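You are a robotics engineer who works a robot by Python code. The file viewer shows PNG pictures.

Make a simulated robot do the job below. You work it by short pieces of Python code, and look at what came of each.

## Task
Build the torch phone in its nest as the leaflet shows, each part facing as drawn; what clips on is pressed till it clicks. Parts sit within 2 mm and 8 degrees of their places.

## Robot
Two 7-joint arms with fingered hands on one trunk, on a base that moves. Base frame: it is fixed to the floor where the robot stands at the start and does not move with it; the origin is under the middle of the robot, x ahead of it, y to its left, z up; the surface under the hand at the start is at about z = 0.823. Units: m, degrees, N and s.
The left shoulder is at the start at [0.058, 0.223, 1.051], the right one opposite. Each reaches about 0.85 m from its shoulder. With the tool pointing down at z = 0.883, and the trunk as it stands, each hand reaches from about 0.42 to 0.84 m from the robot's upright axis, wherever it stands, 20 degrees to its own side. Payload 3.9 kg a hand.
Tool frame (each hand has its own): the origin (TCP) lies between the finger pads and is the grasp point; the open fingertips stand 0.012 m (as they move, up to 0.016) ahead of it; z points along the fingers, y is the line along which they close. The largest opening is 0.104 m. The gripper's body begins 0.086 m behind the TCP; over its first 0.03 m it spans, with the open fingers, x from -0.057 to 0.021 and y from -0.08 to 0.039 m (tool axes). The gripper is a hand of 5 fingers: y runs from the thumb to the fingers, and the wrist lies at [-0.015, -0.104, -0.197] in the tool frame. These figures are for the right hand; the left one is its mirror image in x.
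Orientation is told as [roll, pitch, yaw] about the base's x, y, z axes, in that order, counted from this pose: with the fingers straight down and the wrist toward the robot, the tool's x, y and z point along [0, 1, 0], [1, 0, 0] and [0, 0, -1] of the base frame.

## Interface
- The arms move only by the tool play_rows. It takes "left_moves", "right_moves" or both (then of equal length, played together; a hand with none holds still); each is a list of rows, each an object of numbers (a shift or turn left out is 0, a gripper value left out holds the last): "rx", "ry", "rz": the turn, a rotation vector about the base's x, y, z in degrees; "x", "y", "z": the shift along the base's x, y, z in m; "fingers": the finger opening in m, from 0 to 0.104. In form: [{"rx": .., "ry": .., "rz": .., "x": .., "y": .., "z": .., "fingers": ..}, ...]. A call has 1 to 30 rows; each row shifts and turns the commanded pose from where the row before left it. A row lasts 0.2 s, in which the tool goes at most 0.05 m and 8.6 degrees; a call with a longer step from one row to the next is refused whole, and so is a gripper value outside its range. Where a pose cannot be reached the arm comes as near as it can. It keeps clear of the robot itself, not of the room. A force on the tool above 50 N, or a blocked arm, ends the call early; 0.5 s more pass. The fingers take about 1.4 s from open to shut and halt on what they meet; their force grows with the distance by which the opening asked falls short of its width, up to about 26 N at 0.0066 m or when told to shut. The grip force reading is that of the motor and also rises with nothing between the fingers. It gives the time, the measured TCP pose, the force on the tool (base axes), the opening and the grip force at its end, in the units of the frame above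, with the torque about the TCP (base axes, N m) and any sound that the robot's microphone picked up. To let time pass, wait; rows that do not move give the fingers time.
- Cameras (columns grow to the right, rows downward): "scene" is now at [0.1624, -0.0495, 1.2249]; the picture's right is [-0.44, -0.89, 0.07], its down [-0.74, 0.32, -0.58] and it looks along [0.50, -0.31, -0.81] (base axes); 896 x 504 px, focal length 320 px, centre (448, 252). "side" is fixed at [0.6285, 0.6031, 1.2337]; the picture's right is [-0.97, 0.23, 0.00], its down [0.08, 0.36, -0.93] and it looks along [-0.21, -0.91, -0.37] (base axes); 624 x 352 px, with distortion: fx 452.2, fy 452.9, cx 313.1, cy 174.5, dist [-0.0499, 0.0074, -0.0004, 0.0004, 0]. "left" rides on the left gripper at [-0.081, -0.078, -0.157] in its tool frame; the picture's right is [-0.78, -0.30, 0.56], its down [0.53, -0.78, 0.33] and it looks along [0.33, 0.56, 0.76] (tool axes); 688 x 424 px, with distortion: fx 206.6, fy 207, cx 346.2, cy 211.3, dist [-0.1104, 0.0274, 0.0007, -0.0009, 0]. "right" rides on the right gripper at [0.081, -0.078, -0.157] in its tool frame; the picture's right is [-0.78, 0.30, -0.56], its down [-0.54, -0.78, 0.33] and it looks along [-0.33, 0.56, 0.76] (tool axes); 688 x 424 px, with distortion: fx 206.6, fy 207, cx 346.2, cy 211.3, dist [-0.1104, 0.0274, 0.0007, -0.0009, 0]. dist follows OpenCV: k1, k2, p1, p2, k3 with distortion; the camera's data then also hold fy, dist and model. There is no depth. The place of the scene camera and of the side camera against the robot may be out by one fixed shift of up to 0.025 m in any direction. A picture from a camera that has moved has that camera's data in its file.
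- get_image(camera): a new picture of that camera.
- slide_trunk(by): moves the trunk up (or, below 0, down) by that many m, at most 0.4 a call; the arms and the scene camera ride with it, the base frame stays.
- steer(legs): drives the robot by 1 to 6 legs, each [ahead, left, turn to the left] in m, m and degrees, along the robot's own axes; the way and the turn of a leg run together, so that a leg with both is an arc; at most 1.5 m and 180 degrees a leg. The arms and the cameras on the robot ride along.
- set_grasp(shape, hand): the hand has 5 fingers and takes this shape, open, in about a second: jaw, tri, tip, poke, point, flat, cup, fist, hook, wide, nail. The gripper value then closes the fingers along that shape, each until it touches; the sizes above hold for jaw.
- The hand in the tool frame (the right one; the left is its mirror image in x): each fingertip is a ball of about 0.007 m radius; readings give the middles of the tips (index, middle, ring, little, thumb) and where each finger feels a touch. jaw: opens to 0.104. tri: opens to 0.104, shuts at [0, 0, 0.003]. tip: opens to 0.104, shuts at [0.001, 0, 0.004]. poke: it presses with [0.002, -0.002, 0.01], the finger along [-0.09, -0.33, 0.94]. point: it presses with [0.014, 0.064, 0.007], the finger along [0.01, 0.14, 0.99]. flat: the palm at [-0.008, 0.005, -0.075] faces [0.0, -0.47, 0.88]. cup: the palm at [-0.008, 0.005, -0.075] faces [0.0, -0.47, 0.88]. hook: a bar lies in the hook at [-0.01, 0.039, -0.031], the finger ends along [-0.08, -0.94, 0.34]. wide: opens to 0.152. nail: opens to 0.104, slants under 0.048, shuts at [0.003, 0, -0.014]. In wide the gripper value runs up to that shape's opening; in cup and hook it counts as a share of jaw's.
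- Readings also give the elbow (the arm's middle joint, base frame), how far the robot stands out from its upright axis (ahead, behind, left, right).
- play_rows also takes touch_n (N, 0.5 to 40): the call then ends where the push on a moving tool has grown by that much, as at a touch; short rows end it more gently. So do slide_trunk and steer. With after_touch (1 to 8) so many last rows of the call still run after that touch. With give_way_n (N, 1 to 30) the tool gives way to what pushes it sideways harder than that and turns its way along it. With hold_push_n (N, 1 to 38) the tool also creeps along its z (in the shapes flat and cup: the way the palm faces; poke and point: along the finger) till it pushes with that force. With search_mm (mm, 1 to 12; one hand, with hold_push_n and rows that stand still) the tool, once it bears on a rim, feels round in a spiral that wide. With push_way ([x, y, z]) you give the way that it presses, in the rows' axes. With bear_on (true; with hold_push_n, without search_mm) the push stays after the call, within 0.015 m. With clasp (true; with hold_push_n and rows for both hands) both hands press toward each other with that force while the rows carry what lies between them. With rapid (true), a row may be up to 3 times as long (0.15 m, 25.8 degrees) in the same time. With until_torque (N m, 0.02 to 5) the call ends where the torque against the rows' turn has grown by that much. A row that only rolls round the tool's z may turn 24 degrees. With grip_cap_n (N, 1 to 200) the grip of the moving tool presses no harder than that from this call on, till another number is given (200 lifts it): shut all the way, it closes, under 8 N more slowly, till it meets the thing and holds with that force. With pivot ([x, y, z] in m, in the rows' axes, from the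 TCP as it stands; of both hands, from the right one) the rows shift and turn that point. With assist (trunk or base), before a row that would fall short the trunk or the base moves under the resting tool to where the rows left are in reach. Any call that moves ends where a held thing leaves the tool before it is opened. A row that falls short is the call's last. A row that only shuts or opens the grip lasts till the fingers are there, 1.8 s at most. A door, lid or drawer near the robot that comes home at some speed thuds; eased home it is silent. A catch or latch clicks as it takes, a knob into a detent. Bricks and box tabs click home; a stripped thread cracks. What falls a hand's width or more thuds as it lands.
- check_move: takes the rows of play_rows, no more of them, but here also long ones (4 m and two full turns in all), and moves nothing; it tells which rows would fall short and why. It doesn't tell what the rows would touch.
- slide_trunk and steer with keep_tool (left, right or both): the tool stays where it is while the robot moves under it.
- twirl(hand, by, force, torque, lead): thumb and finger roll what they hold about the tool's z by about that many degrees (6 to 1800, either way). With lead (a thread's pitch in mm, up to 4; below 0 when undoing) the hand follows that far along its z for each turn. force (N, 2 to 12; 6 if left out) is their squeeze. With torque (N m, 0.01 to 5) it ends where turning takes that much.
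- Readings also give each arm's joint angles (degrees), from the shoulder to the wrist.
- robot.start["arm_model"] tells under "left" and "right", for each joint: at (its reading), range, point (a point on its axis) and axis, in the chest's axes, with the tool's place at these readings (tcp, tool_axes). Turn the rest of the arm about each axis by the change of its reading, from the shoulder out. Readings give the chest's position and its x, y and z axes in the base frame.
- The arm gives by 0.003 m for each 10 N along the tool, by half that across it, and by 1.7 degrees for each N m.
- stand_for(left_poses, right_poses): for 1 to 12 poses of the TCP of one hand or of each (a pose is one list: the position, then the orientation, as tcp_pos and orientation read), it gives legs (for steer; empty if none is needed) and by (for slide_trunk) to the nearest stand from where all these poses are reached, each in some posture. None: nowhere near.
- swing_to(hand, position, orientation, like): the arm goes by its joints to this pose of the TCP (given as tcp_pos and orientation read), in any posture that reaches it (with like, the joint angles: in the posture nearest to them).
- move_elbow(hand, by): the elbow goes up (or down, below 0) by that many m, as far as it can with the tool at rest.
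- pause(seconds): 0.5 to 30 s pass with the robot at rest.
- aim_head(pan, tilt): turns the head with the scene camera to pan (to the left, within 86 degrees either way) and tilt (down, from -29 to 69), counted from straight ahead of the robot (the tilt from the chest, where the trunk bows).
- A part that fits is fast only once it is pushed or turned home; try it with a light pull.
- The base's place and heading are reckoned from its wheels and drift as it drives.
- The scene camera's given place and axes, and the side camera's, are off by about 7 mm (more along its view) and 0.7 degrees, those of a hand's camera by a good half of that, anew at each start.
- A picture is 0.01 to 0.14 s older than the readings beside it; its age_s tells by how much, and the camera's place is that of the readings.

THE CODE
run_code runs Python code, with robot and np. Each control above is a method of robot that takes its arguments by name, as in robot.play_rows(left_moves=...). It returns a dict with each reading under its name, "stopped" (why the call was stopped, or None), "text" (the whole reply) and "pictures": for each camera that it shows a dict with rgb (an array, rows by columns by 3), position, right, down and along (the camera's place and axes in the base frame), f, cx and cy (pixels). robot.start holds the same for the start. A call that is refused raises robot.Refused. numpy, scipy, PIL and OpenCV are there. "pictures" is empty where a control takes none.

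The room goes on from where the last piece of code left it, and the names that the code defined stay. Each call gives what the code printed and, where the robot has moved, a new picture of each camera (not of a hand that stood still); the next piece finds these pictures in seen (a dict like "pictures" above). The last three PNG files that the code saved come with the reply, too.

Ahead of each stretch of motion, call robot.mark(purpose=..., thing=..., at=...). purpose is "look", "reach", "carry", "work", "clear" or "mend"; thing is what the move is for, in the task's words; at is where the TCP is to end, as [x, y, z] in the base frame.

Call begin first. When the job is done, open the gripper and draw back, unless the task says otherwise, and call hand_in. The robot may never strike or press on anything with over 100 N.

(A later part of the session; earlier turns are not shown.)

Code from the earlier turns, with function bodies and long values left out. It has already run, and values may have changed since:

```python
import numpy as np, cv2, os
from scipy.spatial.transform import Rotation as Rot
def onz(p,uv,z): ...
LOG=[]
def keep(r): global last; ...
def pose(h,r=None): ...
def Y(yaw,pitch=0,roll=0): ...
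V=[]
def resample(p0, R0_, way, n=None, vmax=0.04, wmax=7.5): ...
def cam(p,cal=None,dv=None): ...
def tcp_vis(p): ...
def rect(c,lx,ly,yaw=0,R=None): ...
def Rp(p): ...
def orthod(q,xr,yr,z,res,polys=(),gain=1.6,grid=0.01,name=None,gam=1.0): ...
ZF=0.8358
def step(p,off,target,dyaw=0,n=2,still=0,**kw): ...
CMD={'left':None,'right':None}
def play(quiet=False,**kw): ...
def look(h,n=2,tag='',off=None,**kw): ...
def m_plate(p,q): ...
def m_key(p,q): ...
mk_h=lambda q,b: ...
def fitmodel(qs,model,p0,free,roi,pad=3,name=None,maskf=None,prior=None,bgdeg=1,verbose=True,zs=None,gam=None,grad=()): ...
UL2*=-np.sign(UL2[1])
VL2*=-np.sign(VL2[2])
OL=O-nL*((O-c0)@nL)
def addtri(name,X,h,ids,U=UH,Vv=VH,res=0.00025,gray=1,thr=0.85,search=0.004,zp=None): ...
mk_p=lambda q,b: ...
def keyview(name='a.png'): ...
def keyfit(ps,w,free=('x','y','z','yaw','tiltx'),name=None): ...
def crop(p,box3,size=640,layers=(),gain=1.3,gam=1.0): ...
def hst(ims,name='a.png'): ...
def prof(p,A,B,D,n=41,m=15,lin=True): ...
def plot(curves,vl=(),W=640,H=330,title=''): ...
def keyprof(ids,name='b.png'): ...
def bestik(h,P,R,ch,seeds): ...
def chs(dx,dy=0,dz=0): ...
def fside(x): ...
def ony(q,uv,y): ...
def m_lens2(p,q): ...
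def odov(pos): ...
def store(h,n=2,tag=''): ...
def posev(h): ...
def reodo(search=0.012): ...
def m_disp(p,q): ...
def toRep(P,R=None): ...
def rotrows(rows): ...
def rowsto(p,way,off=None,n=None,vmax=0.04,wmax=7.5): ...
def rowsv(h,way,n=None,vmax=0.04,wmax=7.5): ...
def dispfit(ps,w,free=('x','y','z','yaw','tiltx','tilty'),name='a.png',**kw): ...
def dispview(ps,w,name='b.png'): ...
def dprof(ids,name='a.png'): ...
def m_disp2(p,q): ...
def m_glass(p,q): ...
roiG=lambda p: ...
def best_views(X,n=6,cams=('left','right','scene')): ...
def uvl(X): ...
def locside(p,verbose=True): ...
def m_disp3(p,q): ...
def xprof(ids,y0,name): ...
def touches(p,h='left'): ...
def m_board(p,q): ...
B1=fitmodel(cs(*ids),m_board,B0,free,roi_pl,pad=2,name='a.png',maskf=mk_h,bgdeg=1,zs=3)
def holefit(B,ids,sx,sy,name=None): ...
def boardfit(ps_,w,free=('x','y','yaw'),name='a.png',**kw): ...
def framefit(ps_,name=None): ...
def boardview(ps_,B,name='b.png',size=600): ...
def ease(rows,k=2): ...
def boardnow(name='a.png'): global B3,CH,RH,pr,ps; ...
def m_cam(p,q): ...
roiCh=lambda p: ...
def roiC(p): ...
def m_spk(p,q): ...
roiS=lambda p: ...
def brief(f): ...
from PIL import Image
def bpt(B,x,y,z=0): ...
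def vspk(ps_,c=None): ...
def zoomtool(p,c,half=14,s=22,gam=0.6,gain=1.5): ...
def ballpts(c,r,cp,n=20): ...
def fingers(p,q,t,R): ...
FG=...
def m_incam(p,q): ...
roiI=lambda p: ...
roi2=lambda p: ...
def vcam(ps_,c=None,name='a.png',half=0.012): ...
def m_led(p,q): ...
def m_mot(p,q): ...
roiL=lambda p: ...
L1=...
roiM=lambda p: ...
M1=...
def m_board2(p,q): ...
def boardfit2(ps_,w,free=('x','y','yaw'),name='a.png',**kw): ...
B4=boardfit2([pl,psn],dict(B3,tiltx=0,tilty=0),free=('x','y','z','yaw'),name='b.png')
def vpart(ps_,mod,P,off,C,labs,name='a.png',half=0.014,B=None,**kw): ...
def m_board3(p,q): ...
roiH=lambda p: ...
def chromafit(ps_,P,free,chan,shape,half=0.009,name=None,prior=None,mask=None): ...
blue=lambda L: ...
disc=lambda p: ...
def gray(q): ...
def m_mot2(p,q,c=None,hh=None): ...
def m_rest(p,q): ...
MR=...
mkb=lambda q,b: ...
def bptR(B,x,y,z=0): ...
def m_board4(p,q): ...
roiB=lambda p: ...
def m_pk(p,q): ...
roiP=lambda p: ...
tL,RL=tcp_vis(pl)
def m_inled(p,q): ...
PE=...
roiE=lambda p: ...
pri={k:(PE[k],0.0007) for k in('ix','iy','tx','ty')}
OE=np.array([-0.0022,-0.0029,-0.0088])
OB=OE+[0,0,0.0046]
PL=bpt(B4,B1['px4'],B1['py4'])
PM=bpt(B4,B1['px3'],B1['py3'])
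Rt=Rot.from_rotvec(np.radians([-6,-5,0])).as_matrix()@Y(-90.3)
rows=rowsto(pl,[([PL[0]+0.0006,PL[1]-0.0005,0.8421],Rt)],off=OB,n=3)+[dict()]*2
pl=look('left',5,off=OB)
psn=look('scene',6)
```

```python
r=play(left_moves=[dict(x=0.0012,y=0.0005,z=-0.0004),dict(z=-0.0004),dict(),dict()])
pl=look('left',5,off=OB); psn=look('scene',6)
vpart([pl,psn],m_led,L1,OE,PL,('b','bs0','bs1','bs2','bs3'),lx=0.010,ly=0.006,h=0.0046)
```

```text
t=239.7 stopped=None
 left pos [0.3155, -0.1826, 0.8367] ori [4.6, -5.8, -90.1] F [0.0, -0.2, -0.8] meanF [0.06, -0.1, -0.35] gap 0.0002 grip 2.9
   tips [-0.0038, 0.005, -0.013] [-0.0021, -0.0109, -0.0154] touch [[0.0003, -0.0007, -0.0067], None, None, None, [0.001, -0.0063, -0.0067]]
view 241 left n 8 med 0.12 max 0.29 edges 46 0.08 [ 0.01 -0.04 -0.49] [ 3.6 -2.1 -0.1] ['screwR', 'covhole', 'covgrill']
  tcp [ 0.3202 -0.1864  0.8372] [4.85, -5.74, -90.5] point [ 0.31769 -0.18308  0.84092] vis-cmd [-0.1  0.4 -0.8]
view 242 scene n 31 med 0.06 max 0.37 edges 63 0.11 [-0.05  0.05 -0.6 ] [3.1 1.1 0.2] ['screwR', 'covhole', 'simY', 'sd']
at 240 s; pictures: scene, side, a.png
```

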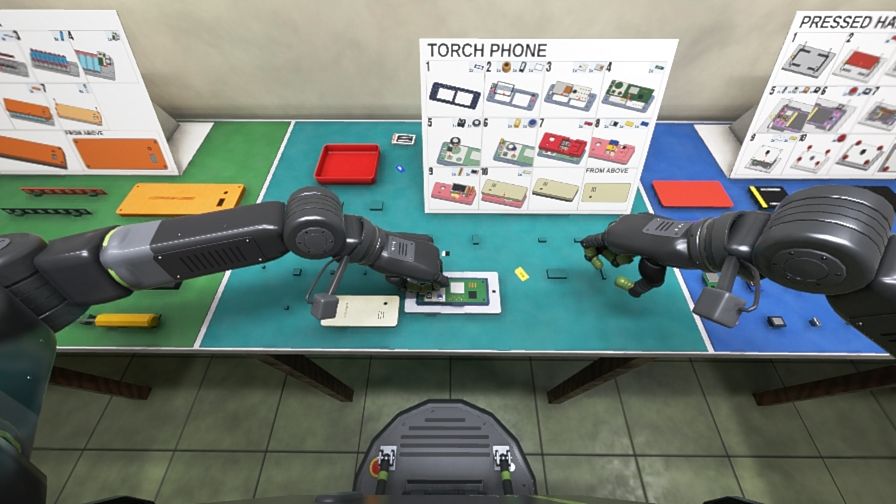

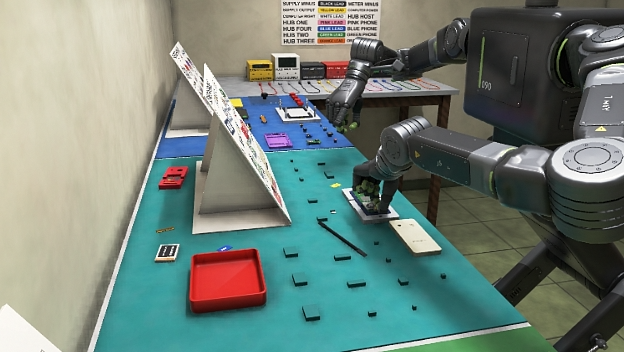

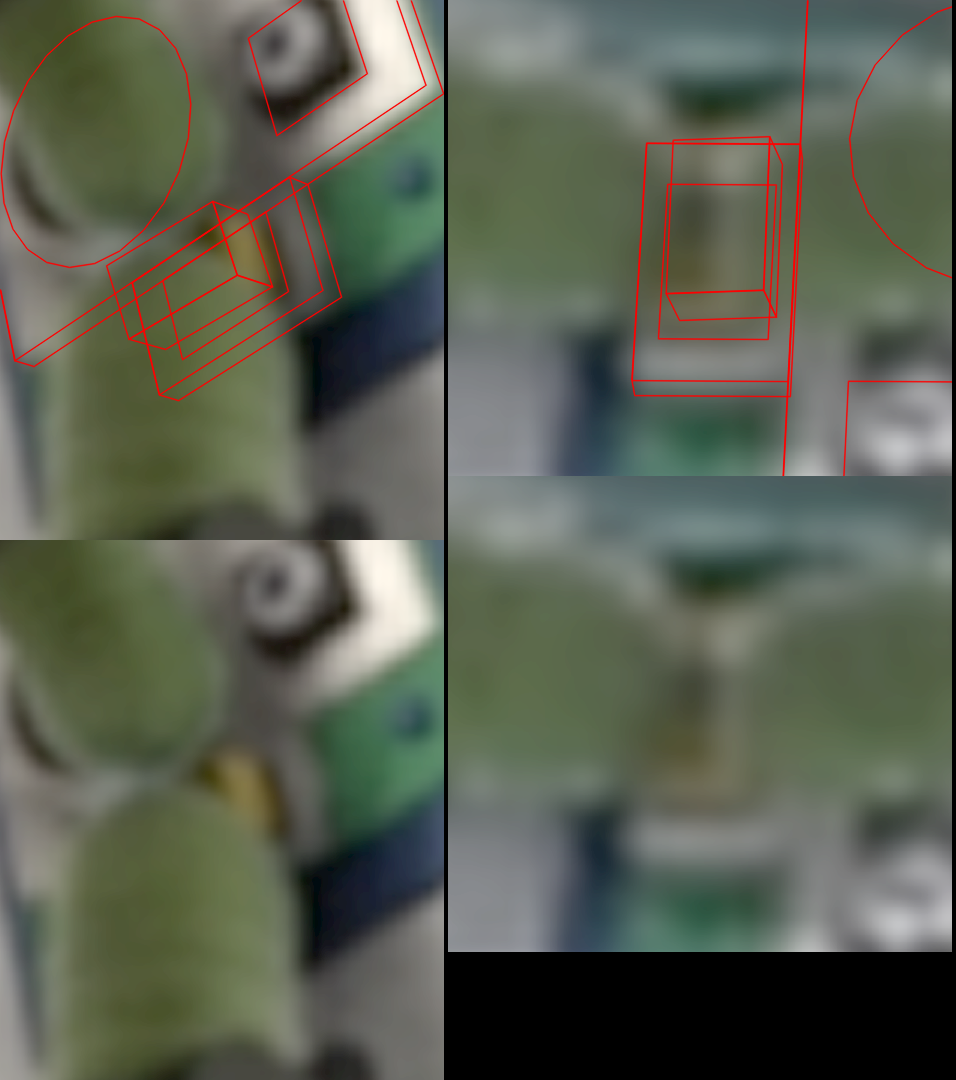

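```python
z0=pose('left')[0][2]
rows=[dict()]+[dict(x=-0.0004,y=0.00022)]*4+[dict()]*3
r=play(left_moves=rows,hold_push_n=1.8,push_way=[0,0,-1])
print('dz',(pose('left')[0][2]-z0)*1e3)
pl=look('left',5,off=OB); psn=look('scene',6); print(touches(pl))
vpart([pl,psn],m_led,L1,OE,PL,('b','bs0','bs1','bs2','bs3'),lx=0.010,ly=0.006,h=0.0046)
```

```text
t=241.5 stopped=None
 left pos [0.3151, -0.1814, 0.8355] ori [4.7, -5.7, -90.0] F [2.9, -1.3, 2.0] meanF [1.15, -0.47, 2.56] gap 0.0006 grip 2.5
   tips [-0.0035, 0.006, -0.013] [-0.0021, -0.0109, -0.0154] touch [[-0.0004, 0.0011, -0.0078], None, None, None, [0.0002, -0.0059, -0.0082]]
dz -1.1999999999999789
view 243 left n 8 med 0.13 max 0.21 edges 45 0.09 [ 0.   -0.12 -0.51] [ 2.2 -2.1  0.2] ['screwR', 'covhole', 'covgrill']
  tcp [ 0.3187 -0.1854  0.8349] [4.84, -5.72, -90.45] point [ 0.31619 -0.18207  0.83861] vis-cmd [0. 0. 0.]
view 244 scene n 31 med 0.07 max 0.31 edges 61 0.12 [-0.06  0.03 -0.59] [2.9 1.  0. ] ['screwR', 'covhole', 'simY', 'sd']
[[317.6, -185.7, 842.7], None, None, None, [318.3, -178.7, 842.5]]
at 242 s; pictures: scene, side, a.png
```

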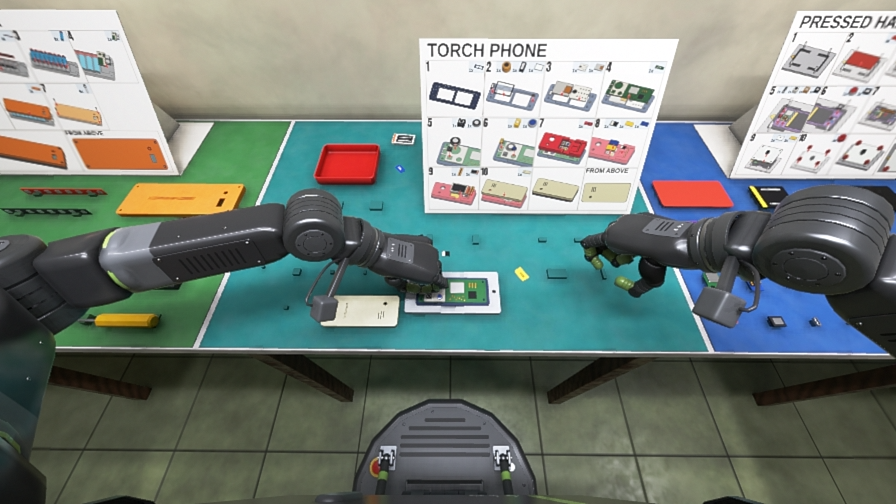

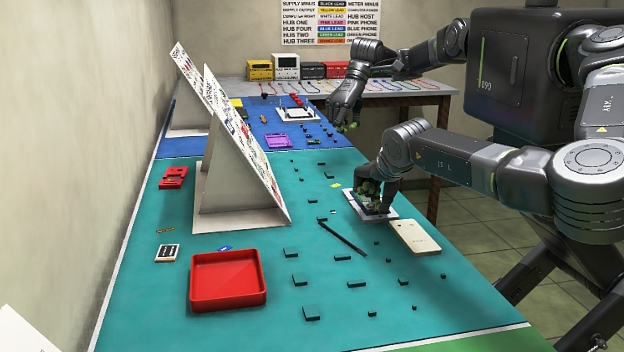

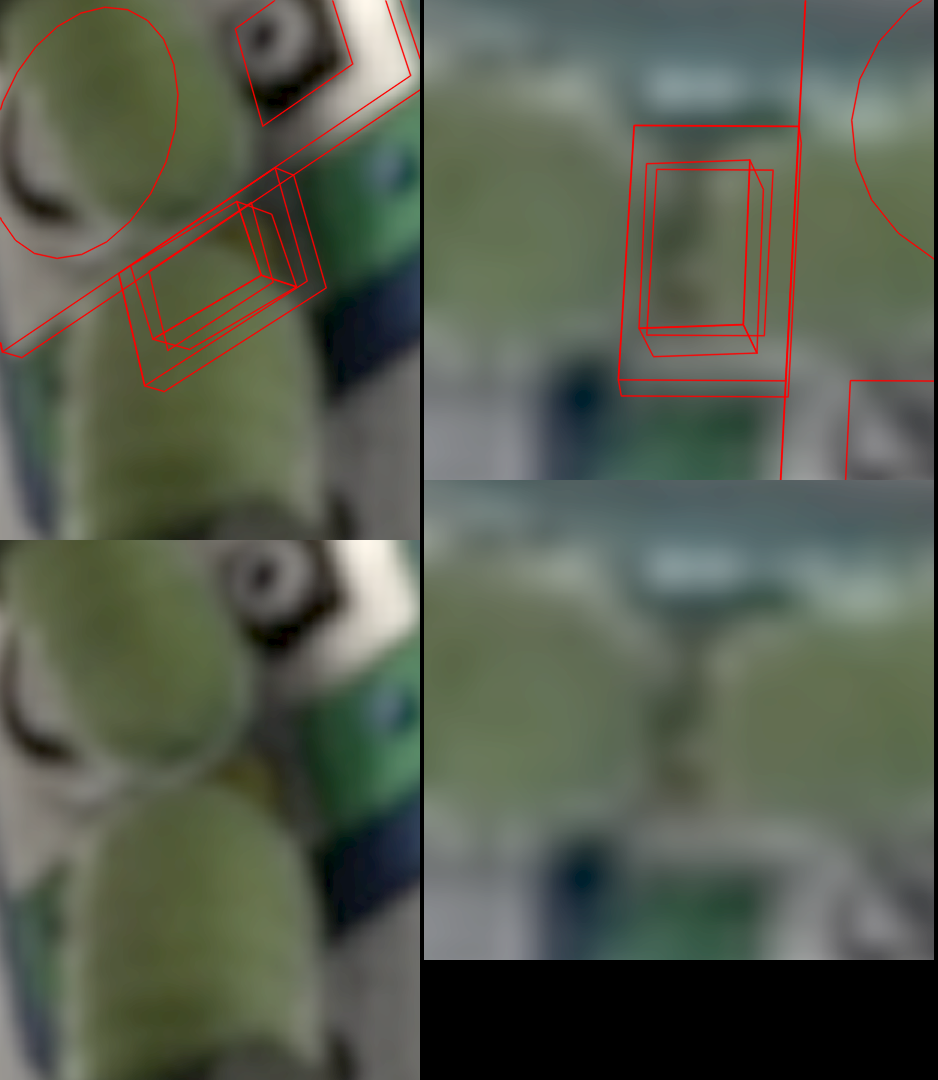

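```python
robot.mark(purpose='work',thing='LED',at=[0.319,-0.1855,0.834])
z0=pose('left')[0][2]
r=play(left_moves=[dict(x=0.0006,y=-0.0002)]+[dict()]*3,hold_push_n=6,push_way=[0,0,-1])
print('dz',(pose('left')[0][2]-z0)*1e3)
pl=look('left',3,off=OB); print(touches(pl))
```

```text
t=242.8 stopped=None
 left pos [0.315, -0.1825, 0.8337] ori [4.5, -5.8, -90.1] F [1.4, 0.2, 4.7] meanF [1.05, 0.54, 5.18] gap 0.0013 grip 3.2
   tips [-0.0035, 0.006, -0.013] [-0.0021, -0.0109, -0.0154] touch [[-0.004, 0.0025, -0.0071], None, None, None, [0.0003, -0.0064, -0.0092]]
dz -1.8000000000000238
view 245 left n 8 med 0.14 max 0.23 edges 45 0.09 [-0.08 -0.22 -0.35] [ 2.9 -1.8 -0.2] ['screwR', 'covhole', 'covgrill']
  tcp [ 0.3189 -0.1855  0.8344] [4.84, -5.76, -90.5] point [ 0.31634 -0.18223  0.83814] vis-cmd [0. 0. 0.]
[[314.3, -187.3, 841.4], None, None, None, [318.4, -178.2, 843.0]]
at 243 s; pictures: scene, side
```

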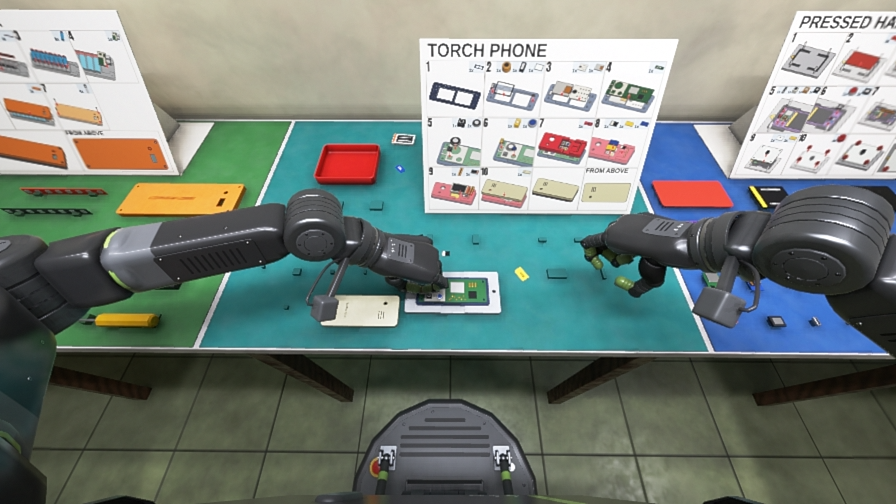

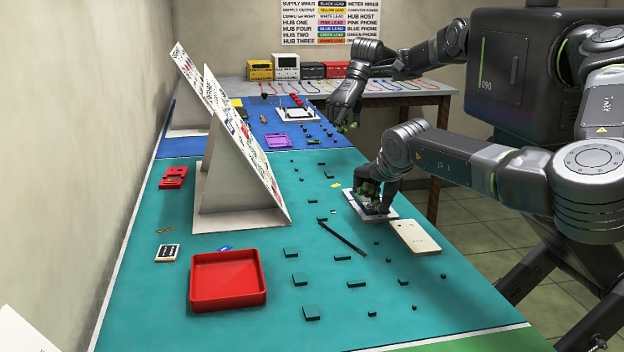

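```python
robot.mark(purpose='clear',thing='LED',at=[0.319,-0.1855,0.843])
t,R=tcp_vis(pl)
r=play(left_moves=[dict(fingers=0.0048,z=0.0016),dict(),dict(z=0.004),dict(z=0.005)],quiet=True)
robot.mark(purpose='mend',thing='motor',at=[0.305,-0.211,0.835])
OT=np.array([-0.0025,-0.0088,-0.0073])   # thumb nail tip at an opening of 0.012
t,R=posev('left'); Rg=Y(-3)
way=[(np.array([0.308,-0.198,0.8435]),Y(-45),0.012),(np.array([0.2960,-0.2133,0.8475])-Rg@OT,Rg)]
rows=rotrows(resample(t,R,way))+[dict()]
CMD['left']=None
r=play(left_moves=rows)
pl=look('left',8,off=OT); psn=look('scene',4)
bx=np.vstack([rect([0.311,-0.2,0.838],0.04,0.056),rect([0.311,-0.2,0.845],0.04,0.056)])
Ms=dict(M1,rest=0,x=PM[0],y=PM[1],z=0.8418); Ls=dict(L1,rest=0,x=PL[0],y=PL[1],z=0.8430,yaw=-0.3,lx=0.01,ly=0.006)
def vhold(ps_,name='a.png',gain=1.2):
    hst([crop(p,bx,gam=0.8,gain=gain,size=700,layers=[l for l in m_board(B4,cam(p)) if l[0] in('w','ws')]+[l for l in m_mot(Ms,cam(p)) if l[0] in('u',)]+[l for l in m_led(Ls,cam(p)) if l[0]=='b']) for p in ps_],name)
vhold([pl,psn])
```

```text
t=247.3 stopped=None
 left pos [0.3007, -0.2103, 0.8409] ori [0.4, -0.1, -2.3] F [0.0, 0.0, 0.1] meanF None gap 0.0114 grip 0.2
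   tips [-0.0032, 0.0123, -0.0129] [-0.0018, -0.0142, -0.0153] touch None
view 246 left n 13 med 0.06 max 0.15 edges 40 0.08 [-0.13 -0.03 -0.44] [ 2.6 -1.5 -2.2] ['screwR', 'simY', 'sd']
  tcp [ 0.3044 -0.213   0.8407] [0.26, -0.09, -2.72] point [ 0.29553 -0.21507  0.84801] vis-cmd [0. 0. 0.]
view 247 scene n 31 med 0.08 max 0.45 edges 50 0.23 [-0.07  0.02 -0.6 ] [ 2.8  1.1 -0.1] ['screwR', 'simY', 'spudL', 'spudR']
at 247 s; pictures: scene, left, side, a.png
```

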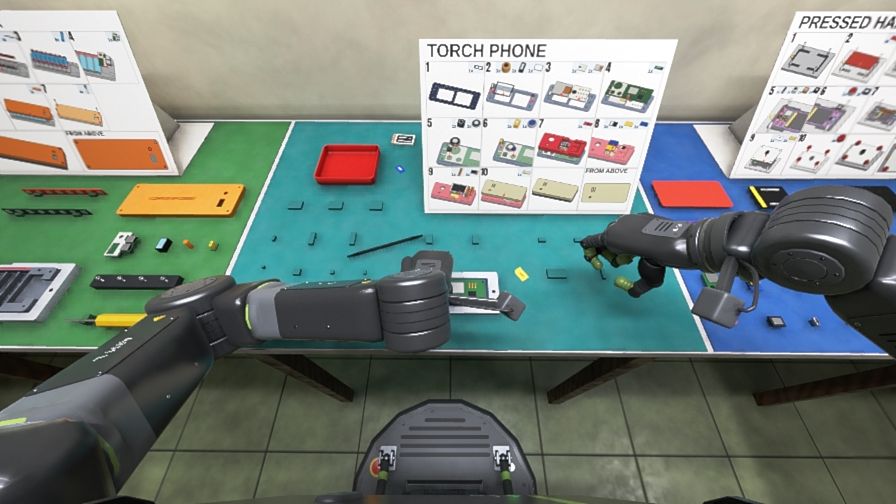

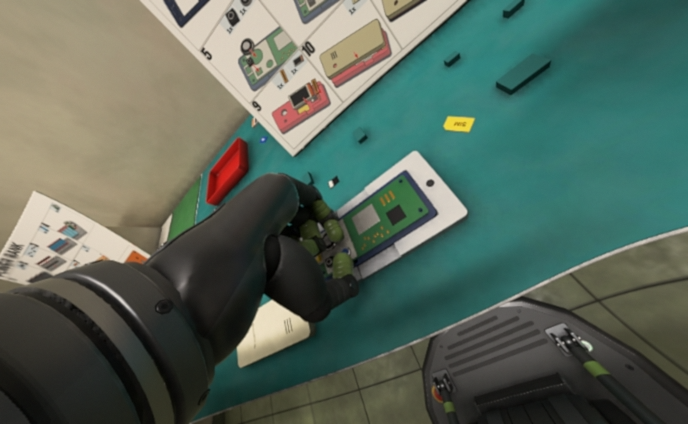

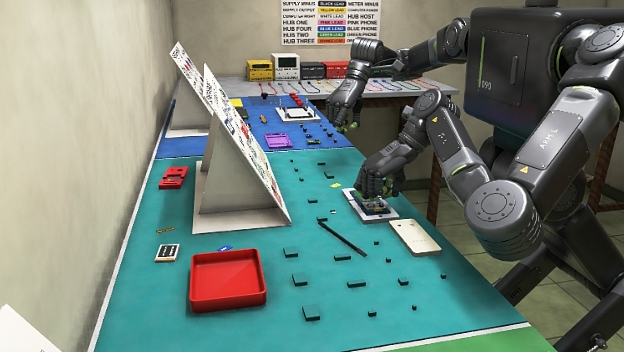

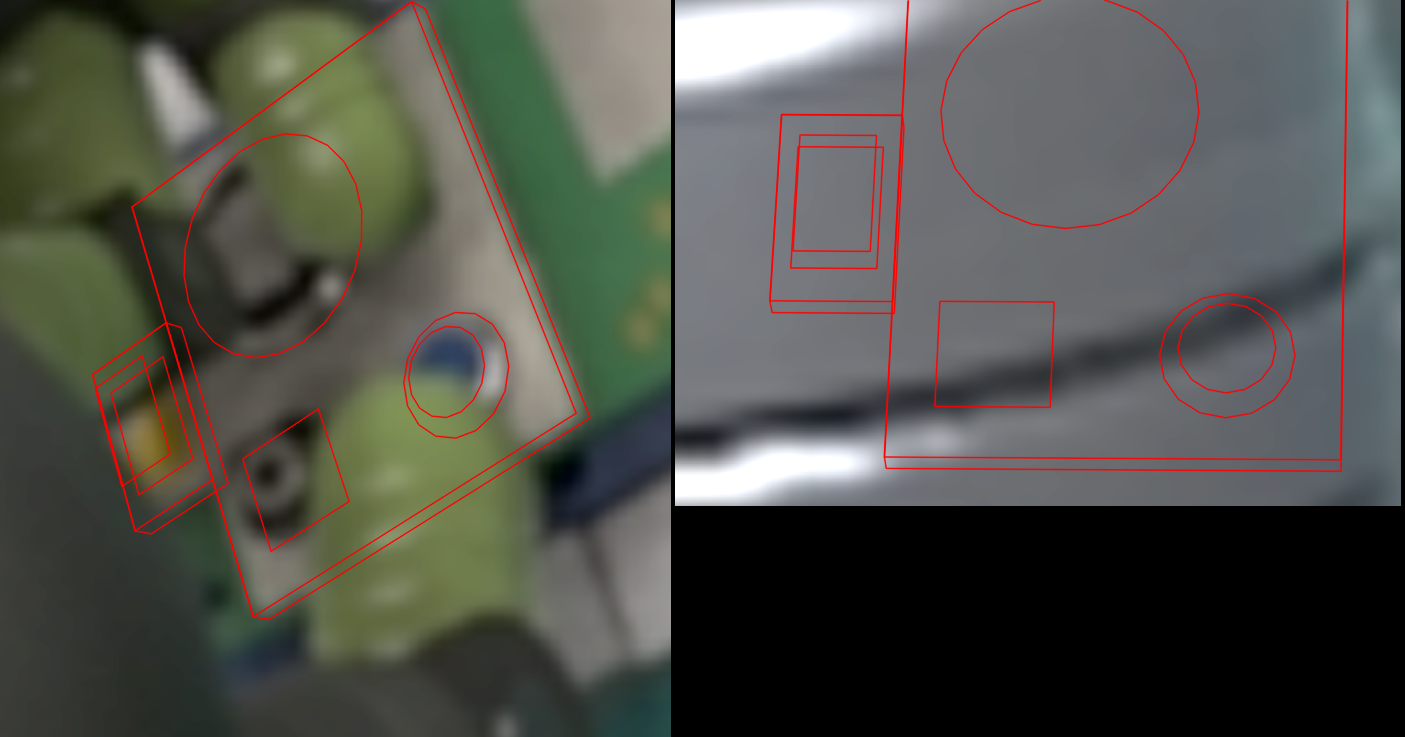

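```python
r=step(pl,OT,[0.2958,-0.2136,0.8423],n=2,still=1,quiet=True)
pl=look('left',3,off=OT); print(touches(pl), last['left_force'])
t,R=tcp_vis(pl); dx=0.3000-(t+R@OT)[0]; print(dx)
r=play(left_moves=[dict(x=float(dx/6))]*6+[dict()]*2,touch_n=1.8)
pl=look('left',8,off=OT); print(touches(pl)); vhold([pl])
```

```text
step [ 0.27  1.47 -5.71]
view 248 left n 13 med 0.07 max 0.23 edges 40 0.07 [-0.13 -0.06 -0.46] [ 3.4 -1.9 -0.2] ['screwR', 'simY', 'sd']
  tcp [ 0.3044 -0.2118  0.8345] [0.34, -0.11, -2.82] point [ 0.29547 -0.2139   0.8418 ] vis-cmd [-0.3 -0.3 -0.5]
None [1.0, -0.7, -0.5]
0.004528145290580932
t=249.8 stopped=None
 left pos [0.3061, -0.2079, 0.8342] ori [0.4, -0.1, -2.3] F [0.4, -0.5, 0.7] meanF [-0.07, -0.06, -0.07] gap 0.0115 grip 0.2
   tips [-0.0032, 0.0123, -0.0129] [-0.0018, -0.0142, -0.0153] touch None
view 249 left n 13 med 0.10 max 0.24 edges 40 0.08 [-0.12 -0.03 -0.49] [ 3.1 -0.9  0. ] ['screwR', 'simY', 'sd']
  tcp [ 0.3097 -0.211   0.8339] [0.32, -0.11, -2.82] point [ 0.30081 -0.21313  0.8412 ] vis-cmd [ 0.5  0.5 -1.1]
None
at 250 s; pictures: scene, left, side, a.png
```

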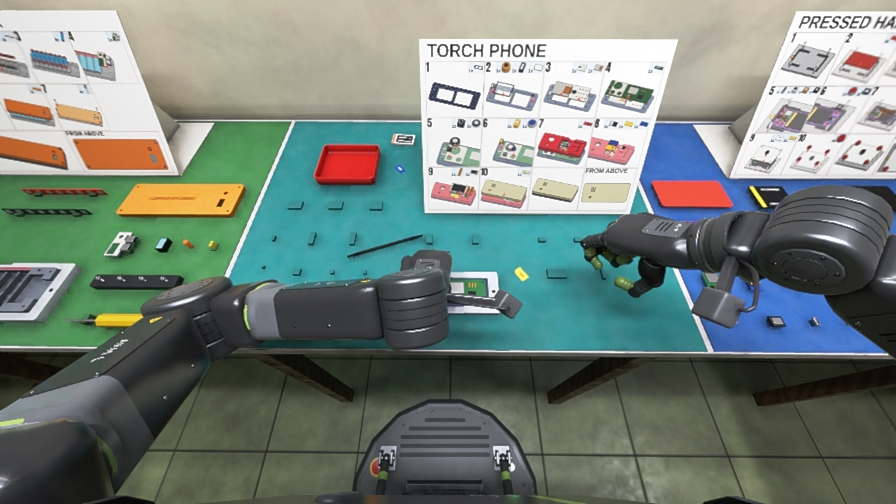

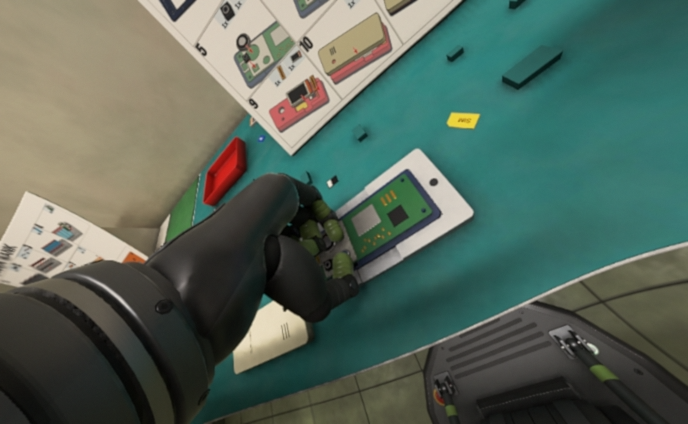

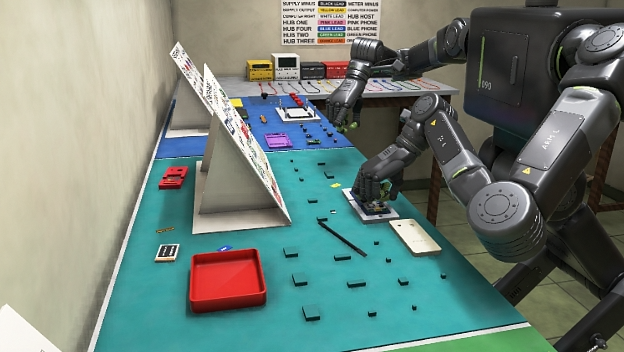

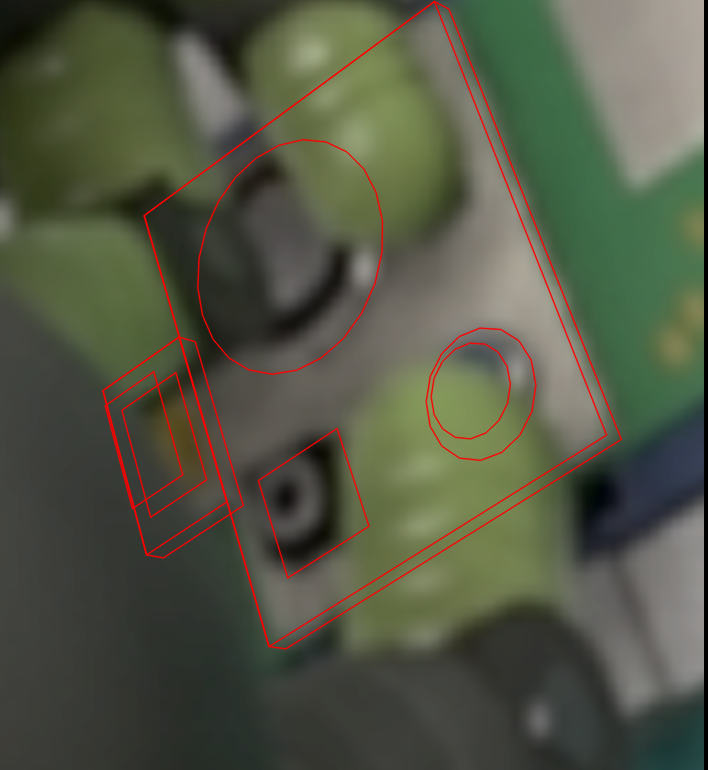

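```python
r=play(left_moves=[dict(z=0.003),dict(),dict(x=0.0075,y=-0.0006),dict()],quiet=True)
r=play(left_moves=[dict()]*6,hold_push_n=6)
pl=look('left',4,off=OT); print(touches(pl)); t,R=tcp_vis(pl); print('ball',np.round((t+R@last['left_fingertips'][4])*1e3,1))
```

```text
t=253.1 stopped=None
 left pos [0.3144, -0.2097, 0.8339] ori [0.2, 0.0, -2.3] F [-0.8, 0.2, 6.2] meanF [-0.53, -0.46, 4.12] gap 0.0123 grip 0.0
   tips [-0.0032, 0.0123, -0.0129] [-0.0016, -0.0134, -0.0166] touch [None, None, None, None, [-0.002, -0.0134, -0.008]]
view 250 left n 12 med 0.07 max 0.23 edges 40 0.08 [-0.08  0.   -0.48] [ 3.6 -1.4 -0. ] ['screwR', 'simY']
  tcp [ 0.3168 -0.2123  0.8334] [0.15, -0.12, -2.84] point [ 0.30787 -0.21438  0.84065] vis-cmd [0. 0. 0.]
[None, None, None, None, [303.3, -213.7, 841.3]]
ball [ 303.3 -213.3  849.9]
at 253 s; pictures: scene, left, side
```

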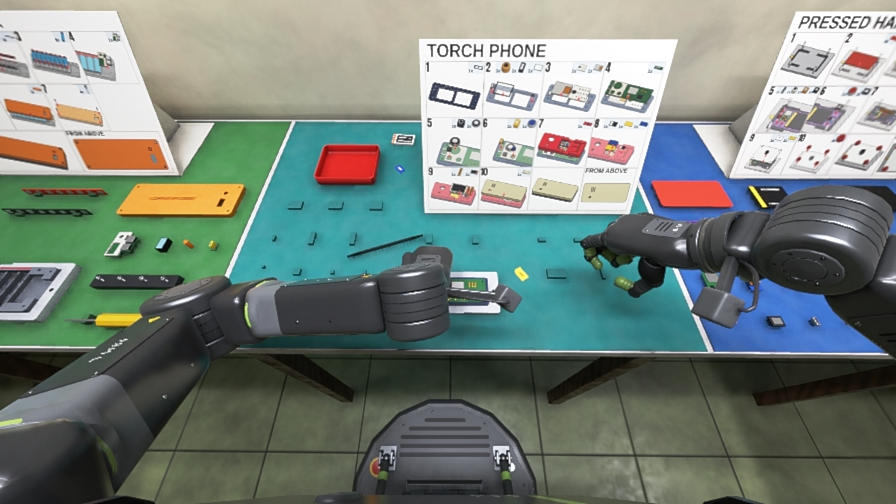

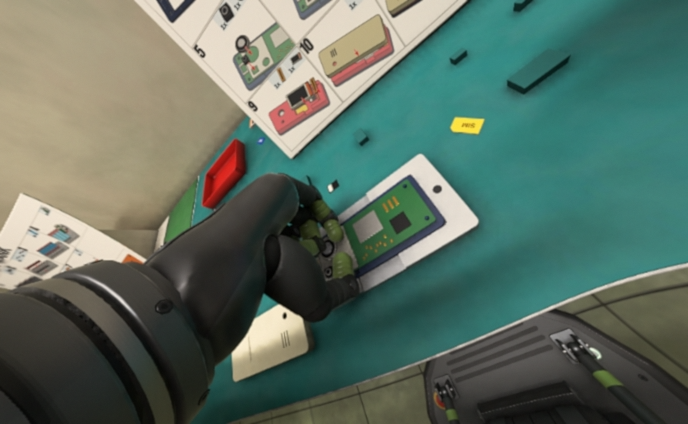

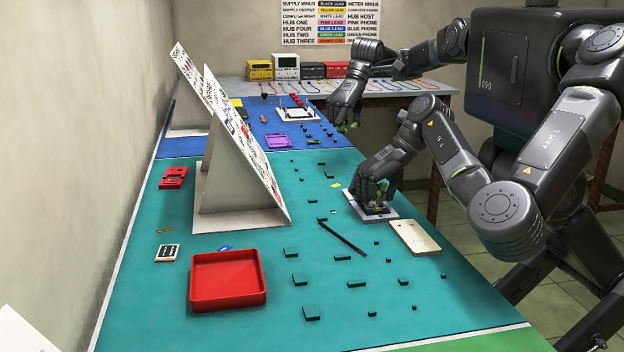

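```python
XF=np.array([0.73,-0.48,0.83])
print(best_views(XF,25))
sd=locside(store('side',16))
im=np.clip(sd['rgbf'],0,255).astype(np.uint8)
Image.fromarray(cv2.resize(im[30:290,130:340],None,fx=5,fy=5,interpolation=cv2.INTER_CUBIC)).save('a.png')
Image.fromarray(cv2.resize(np.clip(V[96]['rgbf'],0,255).astype(np.uint8),None,fx=2,fy=2,interpolation=cv2.INTER_CUBIC)).save('b.png')
Image.fromarray(cv2.resize(np.clip(V[102]['rgbf'],0,255).astype(np.uint8),None,fx=2,fy=2,interpolation=cv2.INTER_CUBIC)).save('c.png')
for i in(96,102): print(i,np.round(cam(V[i])['position'],3))
```

```text
[(0.67, 17, 'right', [537, 351]), (0.67, 16, 'right', [536, 351]), (0.67, 15, 'right', [536, 351]), (0.65, 14, 'right', [530, 350]), (0.61, 19, 'right', [516, 348]), (0.6, 196, 'right', [539, 366]), (0.59, 26, 'right', [512, 340]), (0.57, 194, 'right', [531, 362]), (0.54, 38, 'right', [521, 290]), (0.54, 37, 'right', [521, 291]), (0.54, 10, 'right', [495, 341]), (0.53, 36, 'right', [518, 289]), (0.51, 161, 'right', [389, 57]), (0.51, 157, 'right', [387, 59]), (0.5, 168, 'right', [389, 66]), (0.49, 169, 'right', [388, 67]), (0.49, 167, 'right', [385, 70]), (0.49, 162, 'right', [381, 67]), (0.49, 156, 'right', [377, 64]), (0.49, 108, 'right', [378, 64]), (0.46, 163, 'right', [385, 82]), (0.46, 97, 'scene', [565, 189]), (0.46, 95, 'scene', [565, 188]), (0.46, 92, 'scene', [565, 188]), (0.46, 33, 'left', [178, 260])]
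view 251 side n 0 med 0.00 max 0.00 edges 63 0.12 [-0.35  0.28  0.15] [ 6.2 -0.4  3.7] []
96 [0.647 0.08  0.992]
102 [0.63  0.077 1.026]
at 253 s; pictures: a.png, b.png, c.png
```

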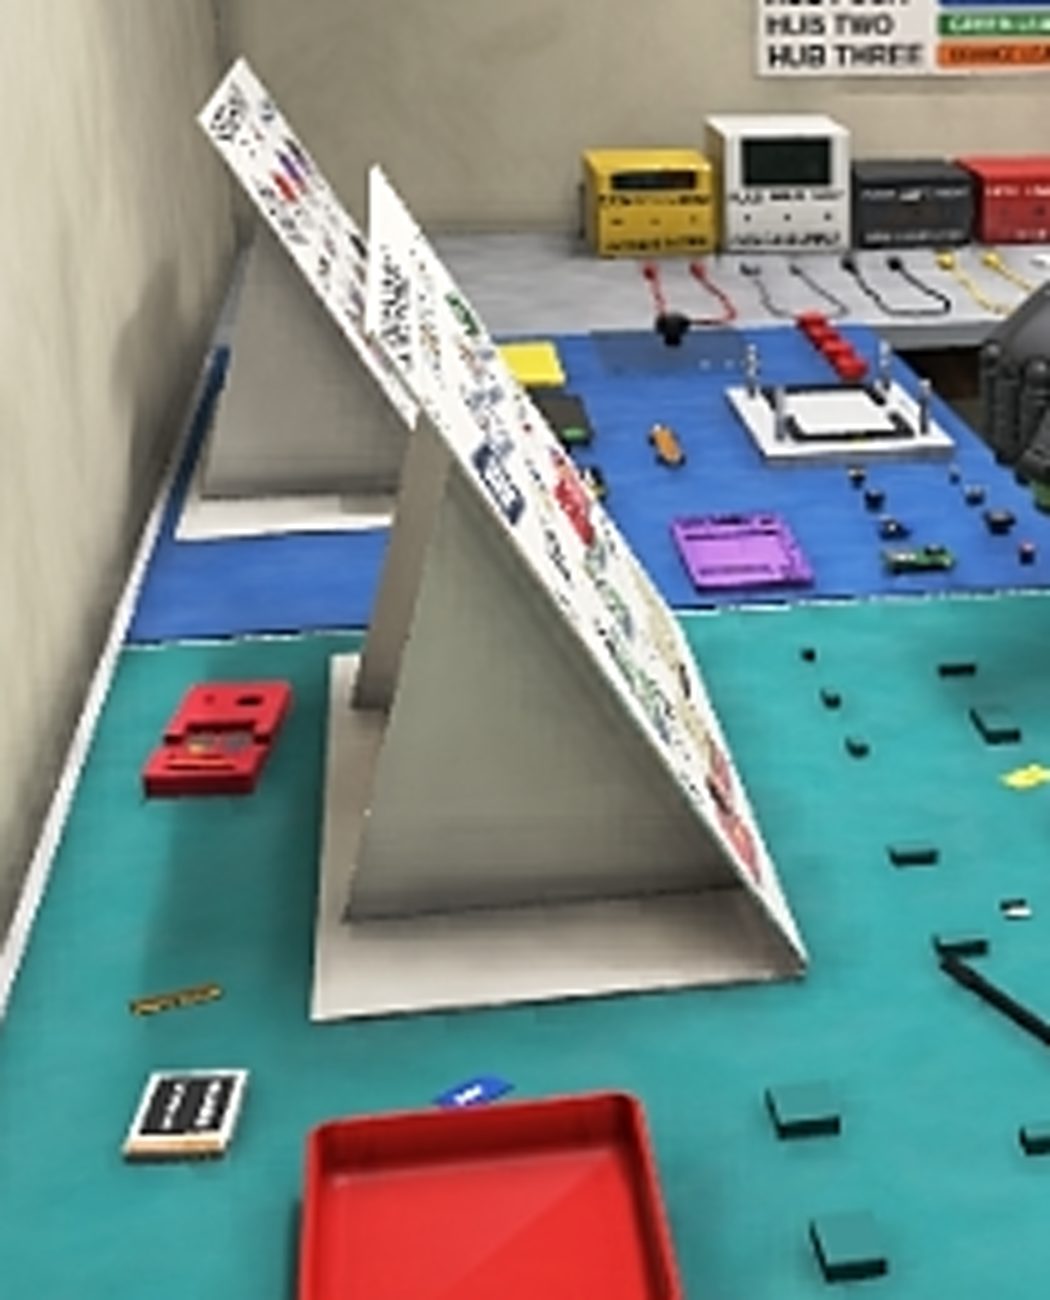

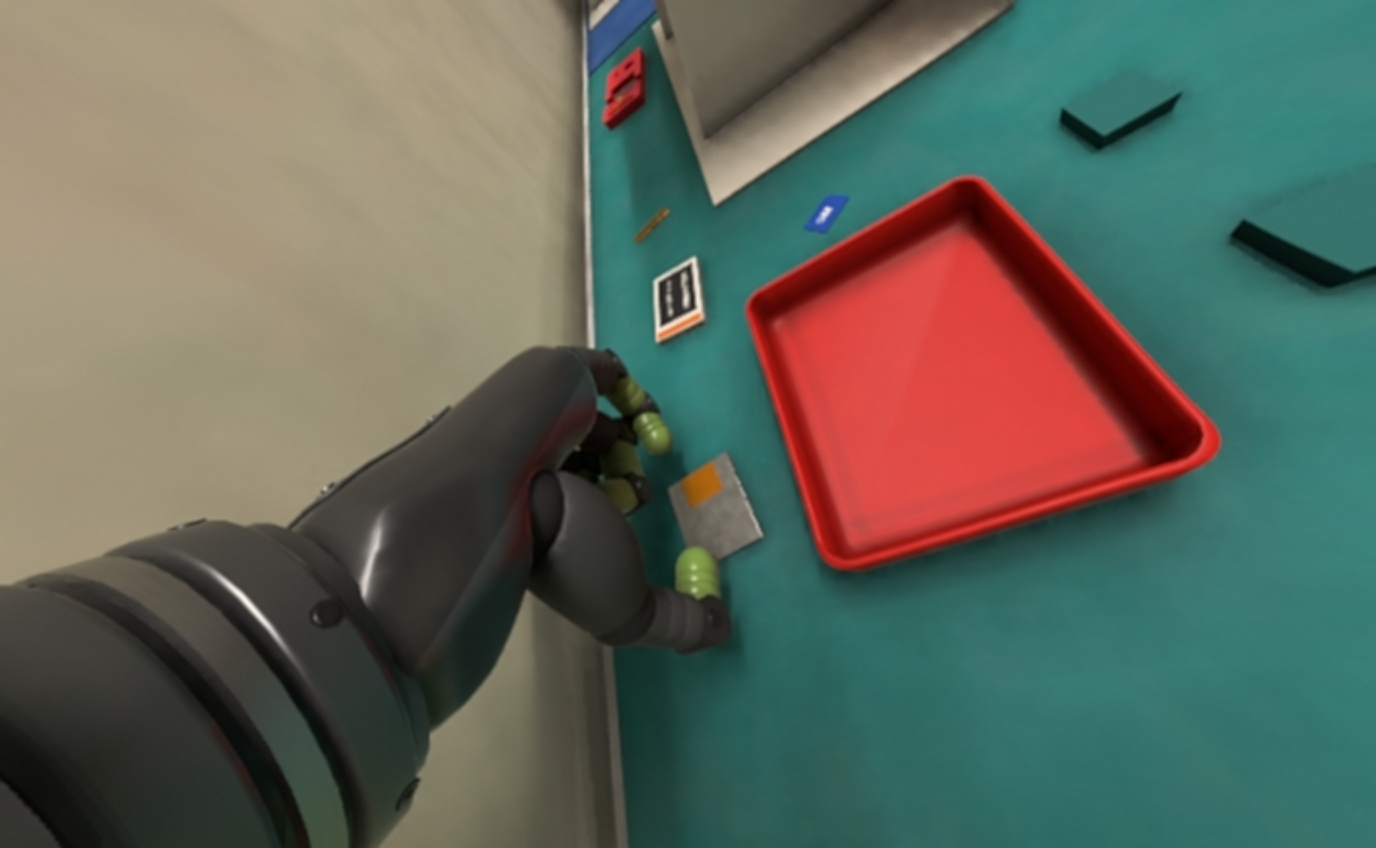

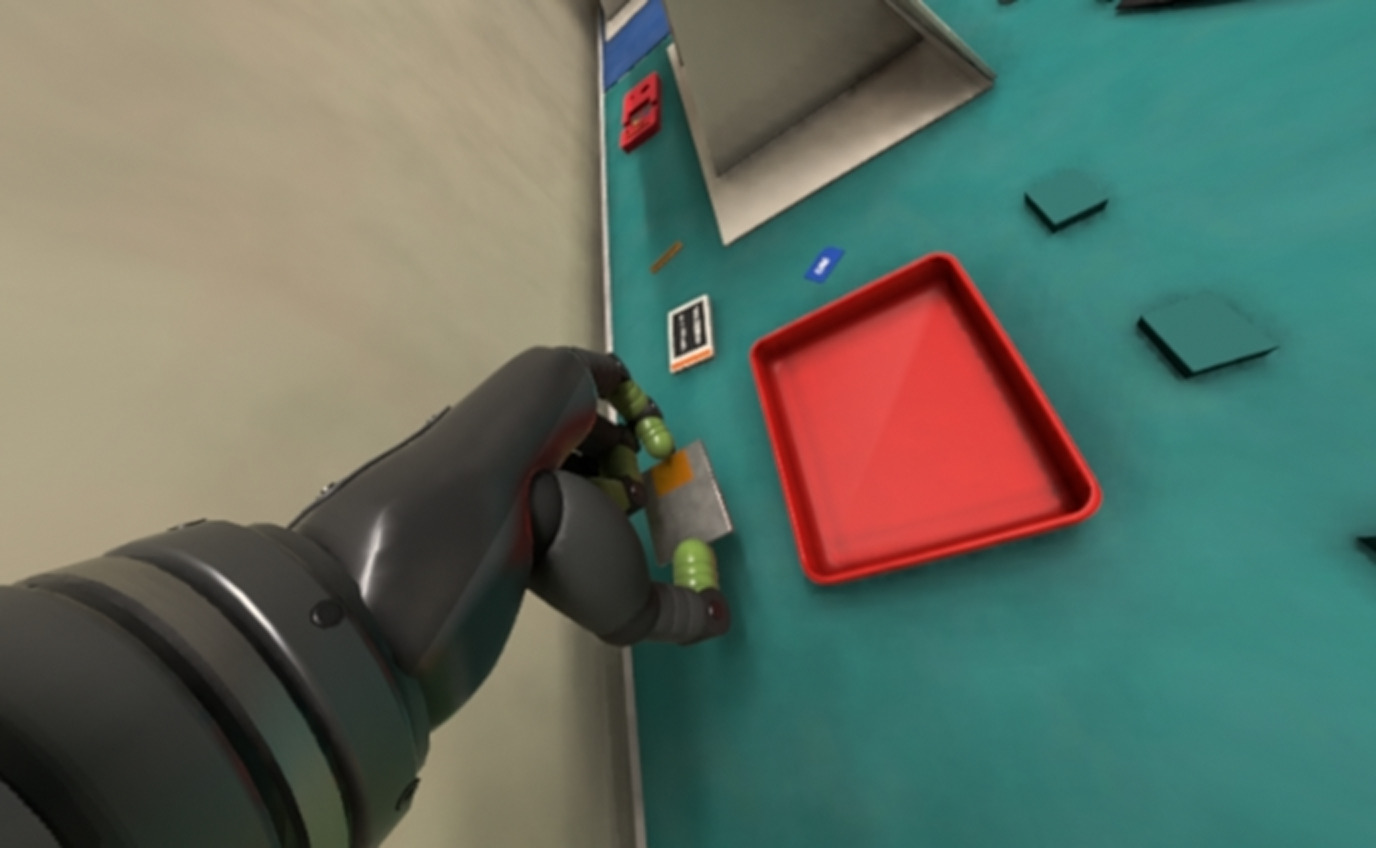

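```python
sd=V[238]; qs_=cam(sd)
def sp(u,v): return np.array([[130+(u+0.5)/5-0.5,30+(v+0.5)/5-0.5]])
def hp(u,v): return np.array([[(u+0.5)/2-0.5,(v+0.5)/2-0.5]])
for nm,uv,z in [('base near-left back',(313,1020),0.8236),('base near front',(806,976),0.8236),('base far back',(331,657),0.826),('supp1 back',(343,922),0.826),('supp2 back',(353,708),0.826),('mf bottom near far-x',(145,795),0.8236),('mf bottom near near-x',(253,792),0.8236),('mf top far far-x',(192,684),0.834),('mf top far near-x',(293,680),0.834),('mf top near far-x',(143,775),0.834),('mf top near near-x',(254,772),0.834),('mat edge',(122,650),0.8236),('mat edge2',(0,1020),0.8236),('table edge',(108,650),0.8236),('nb base',(178,540),0.8236),('nb supp',(203,497),0.826)]:
    print(nm,np.round(onz(qs_,sp(*uv),z)[0],4))
for i,L in ((96,[('base back',(716,204),0.8236),('base front',(1012,5),0.8236),('base far back',(653,25),0.826),('supp1',(706,138),0.826),('mf near far-x bottom',(609,129),0.8236),('mf near near-x bottom',(645,98),0.8236),('mat edge',(589,70),0.8236),('mat edge',(595,340),0.8236),('table edge',(587,340),0.8236)]),(102,[('base back',(726,245),0.8236),('base front',(995,83),0.8236),('base far back',(668,45),0.826),('supp1',(718,176),0.826),('mf near far-x bottom',(626,153),0.8236),('mf near near-x bottom',(660,126),0.8236),('mat edge',(605,88),0.8236),('mat edge',(611,340),0.8236)])):
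    for nm,uv,z in L: print(i,nm,np.round(onz(cam(V[i]),hp(*uv),z)[0],4))
print('leaflet top-left',OL,'top right',OL+UL2*0.415,'bottom right',OL+UL2*0.415+VL2*0.30)
a=orthod(qs_,(0.64,0.84),(-0.66,-0.36),0.834,0.0004,gain=1.1,grid=0.02); b=orthod(cam(V[96]),(0.64,0.84),(-0.66,-0.36),0.834,0.0004,gain=1.3,grid=0.02); c=orthod(cam(V[102]),(0.64,0.84),(-0.66,-0.36),0.834,0.0004,gain=1.3,grid=0.02)
Image.fromarray(np.vstack([np.hstack([a,b]),np.hstack([c,0*c])])).save('a.png')
```

```text
base near-left back [ 0.6882 -0.1883  0.8236]
base near front [ 0.4974 -0.1836  0.8236]
base far back [ 0.6853 -0.61    0.826 ]
supp1 back [ 0.6771 -0.2681  0.826 ]
supp2 back [ 0.6733 -0.5255  0.826 ]
mf bottom near far-x [ 0.7701 -0.4334  0.8236]
mf bottom near near-x [ 0.72   -0.4262  0.8236]
mf top far far-x [ 0.7554 -0.5584  0.834 ]
mf top far near-x [ 0.7036 -0.5532  0.834 ]
mf top near far-x [ 0.7698 -0.4329  0.834 ]
mf top near near-x [ 0.7184 -0.4255  0.834 ]
mat edge [ 0.8009 -0.6549  0.8236]
mat edge2 [ 0.806  -0.2136  0.8236]
table edge [ 0.8086 -0.6567  0.8236]
nb base [ 0.7859 -0.8752  0.8236]
nb supp [ 0.7758 -0.9723  0.826 ]
96 base back [ 0.6889 -0.1832  0.8236]
96 base front [ 0.4999 -0.1793  0.8236]
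96 base far back [ 0.685  -0.5995  0.826 ]
96 supp1 [ 0.6777 -0.2641  0.826 ]
96 mf near far-x bottom [ 0.7732 -0.4301  0.8236]
96 mf near near-x bottom [ 0.7216 -0.4278  0.8236]
96 mat edge [ 0.7987 -0.6739  0.8236]
96 mat edge [ 0.8066 -0.1327  0.8236]
96 table edge [ 0.8147 -0.138   0.8236]
102 base back [ 0.6909 -0.1831  0.8236]
102 base front [ 0.4992 -0.1811  0.8236]
102 base far back [ 0.6856 -0.6107  0.826 ]
102 supp1 [ 0.6794 -0.2652  0.826 ]
102 mf near far-x bottom [ 0.774  -0.4292  0.8236]
102 mf near near-x bottom [ 0.7238 -0.427   0.8236]
102 mat edge [ 0.8007 -0.6685  0.8236]
102 mat edge [ 0.8101 -0.1603  0.8236]
leaflet top-left [ 0.64653306 -0.18480967  1.08900898] top right [ 0.6430175  -0.59979478  1.08900898] bottom right [ 0.49270046 -0.59852136  0.82938778]
at 253 s; pictures: a.png
```

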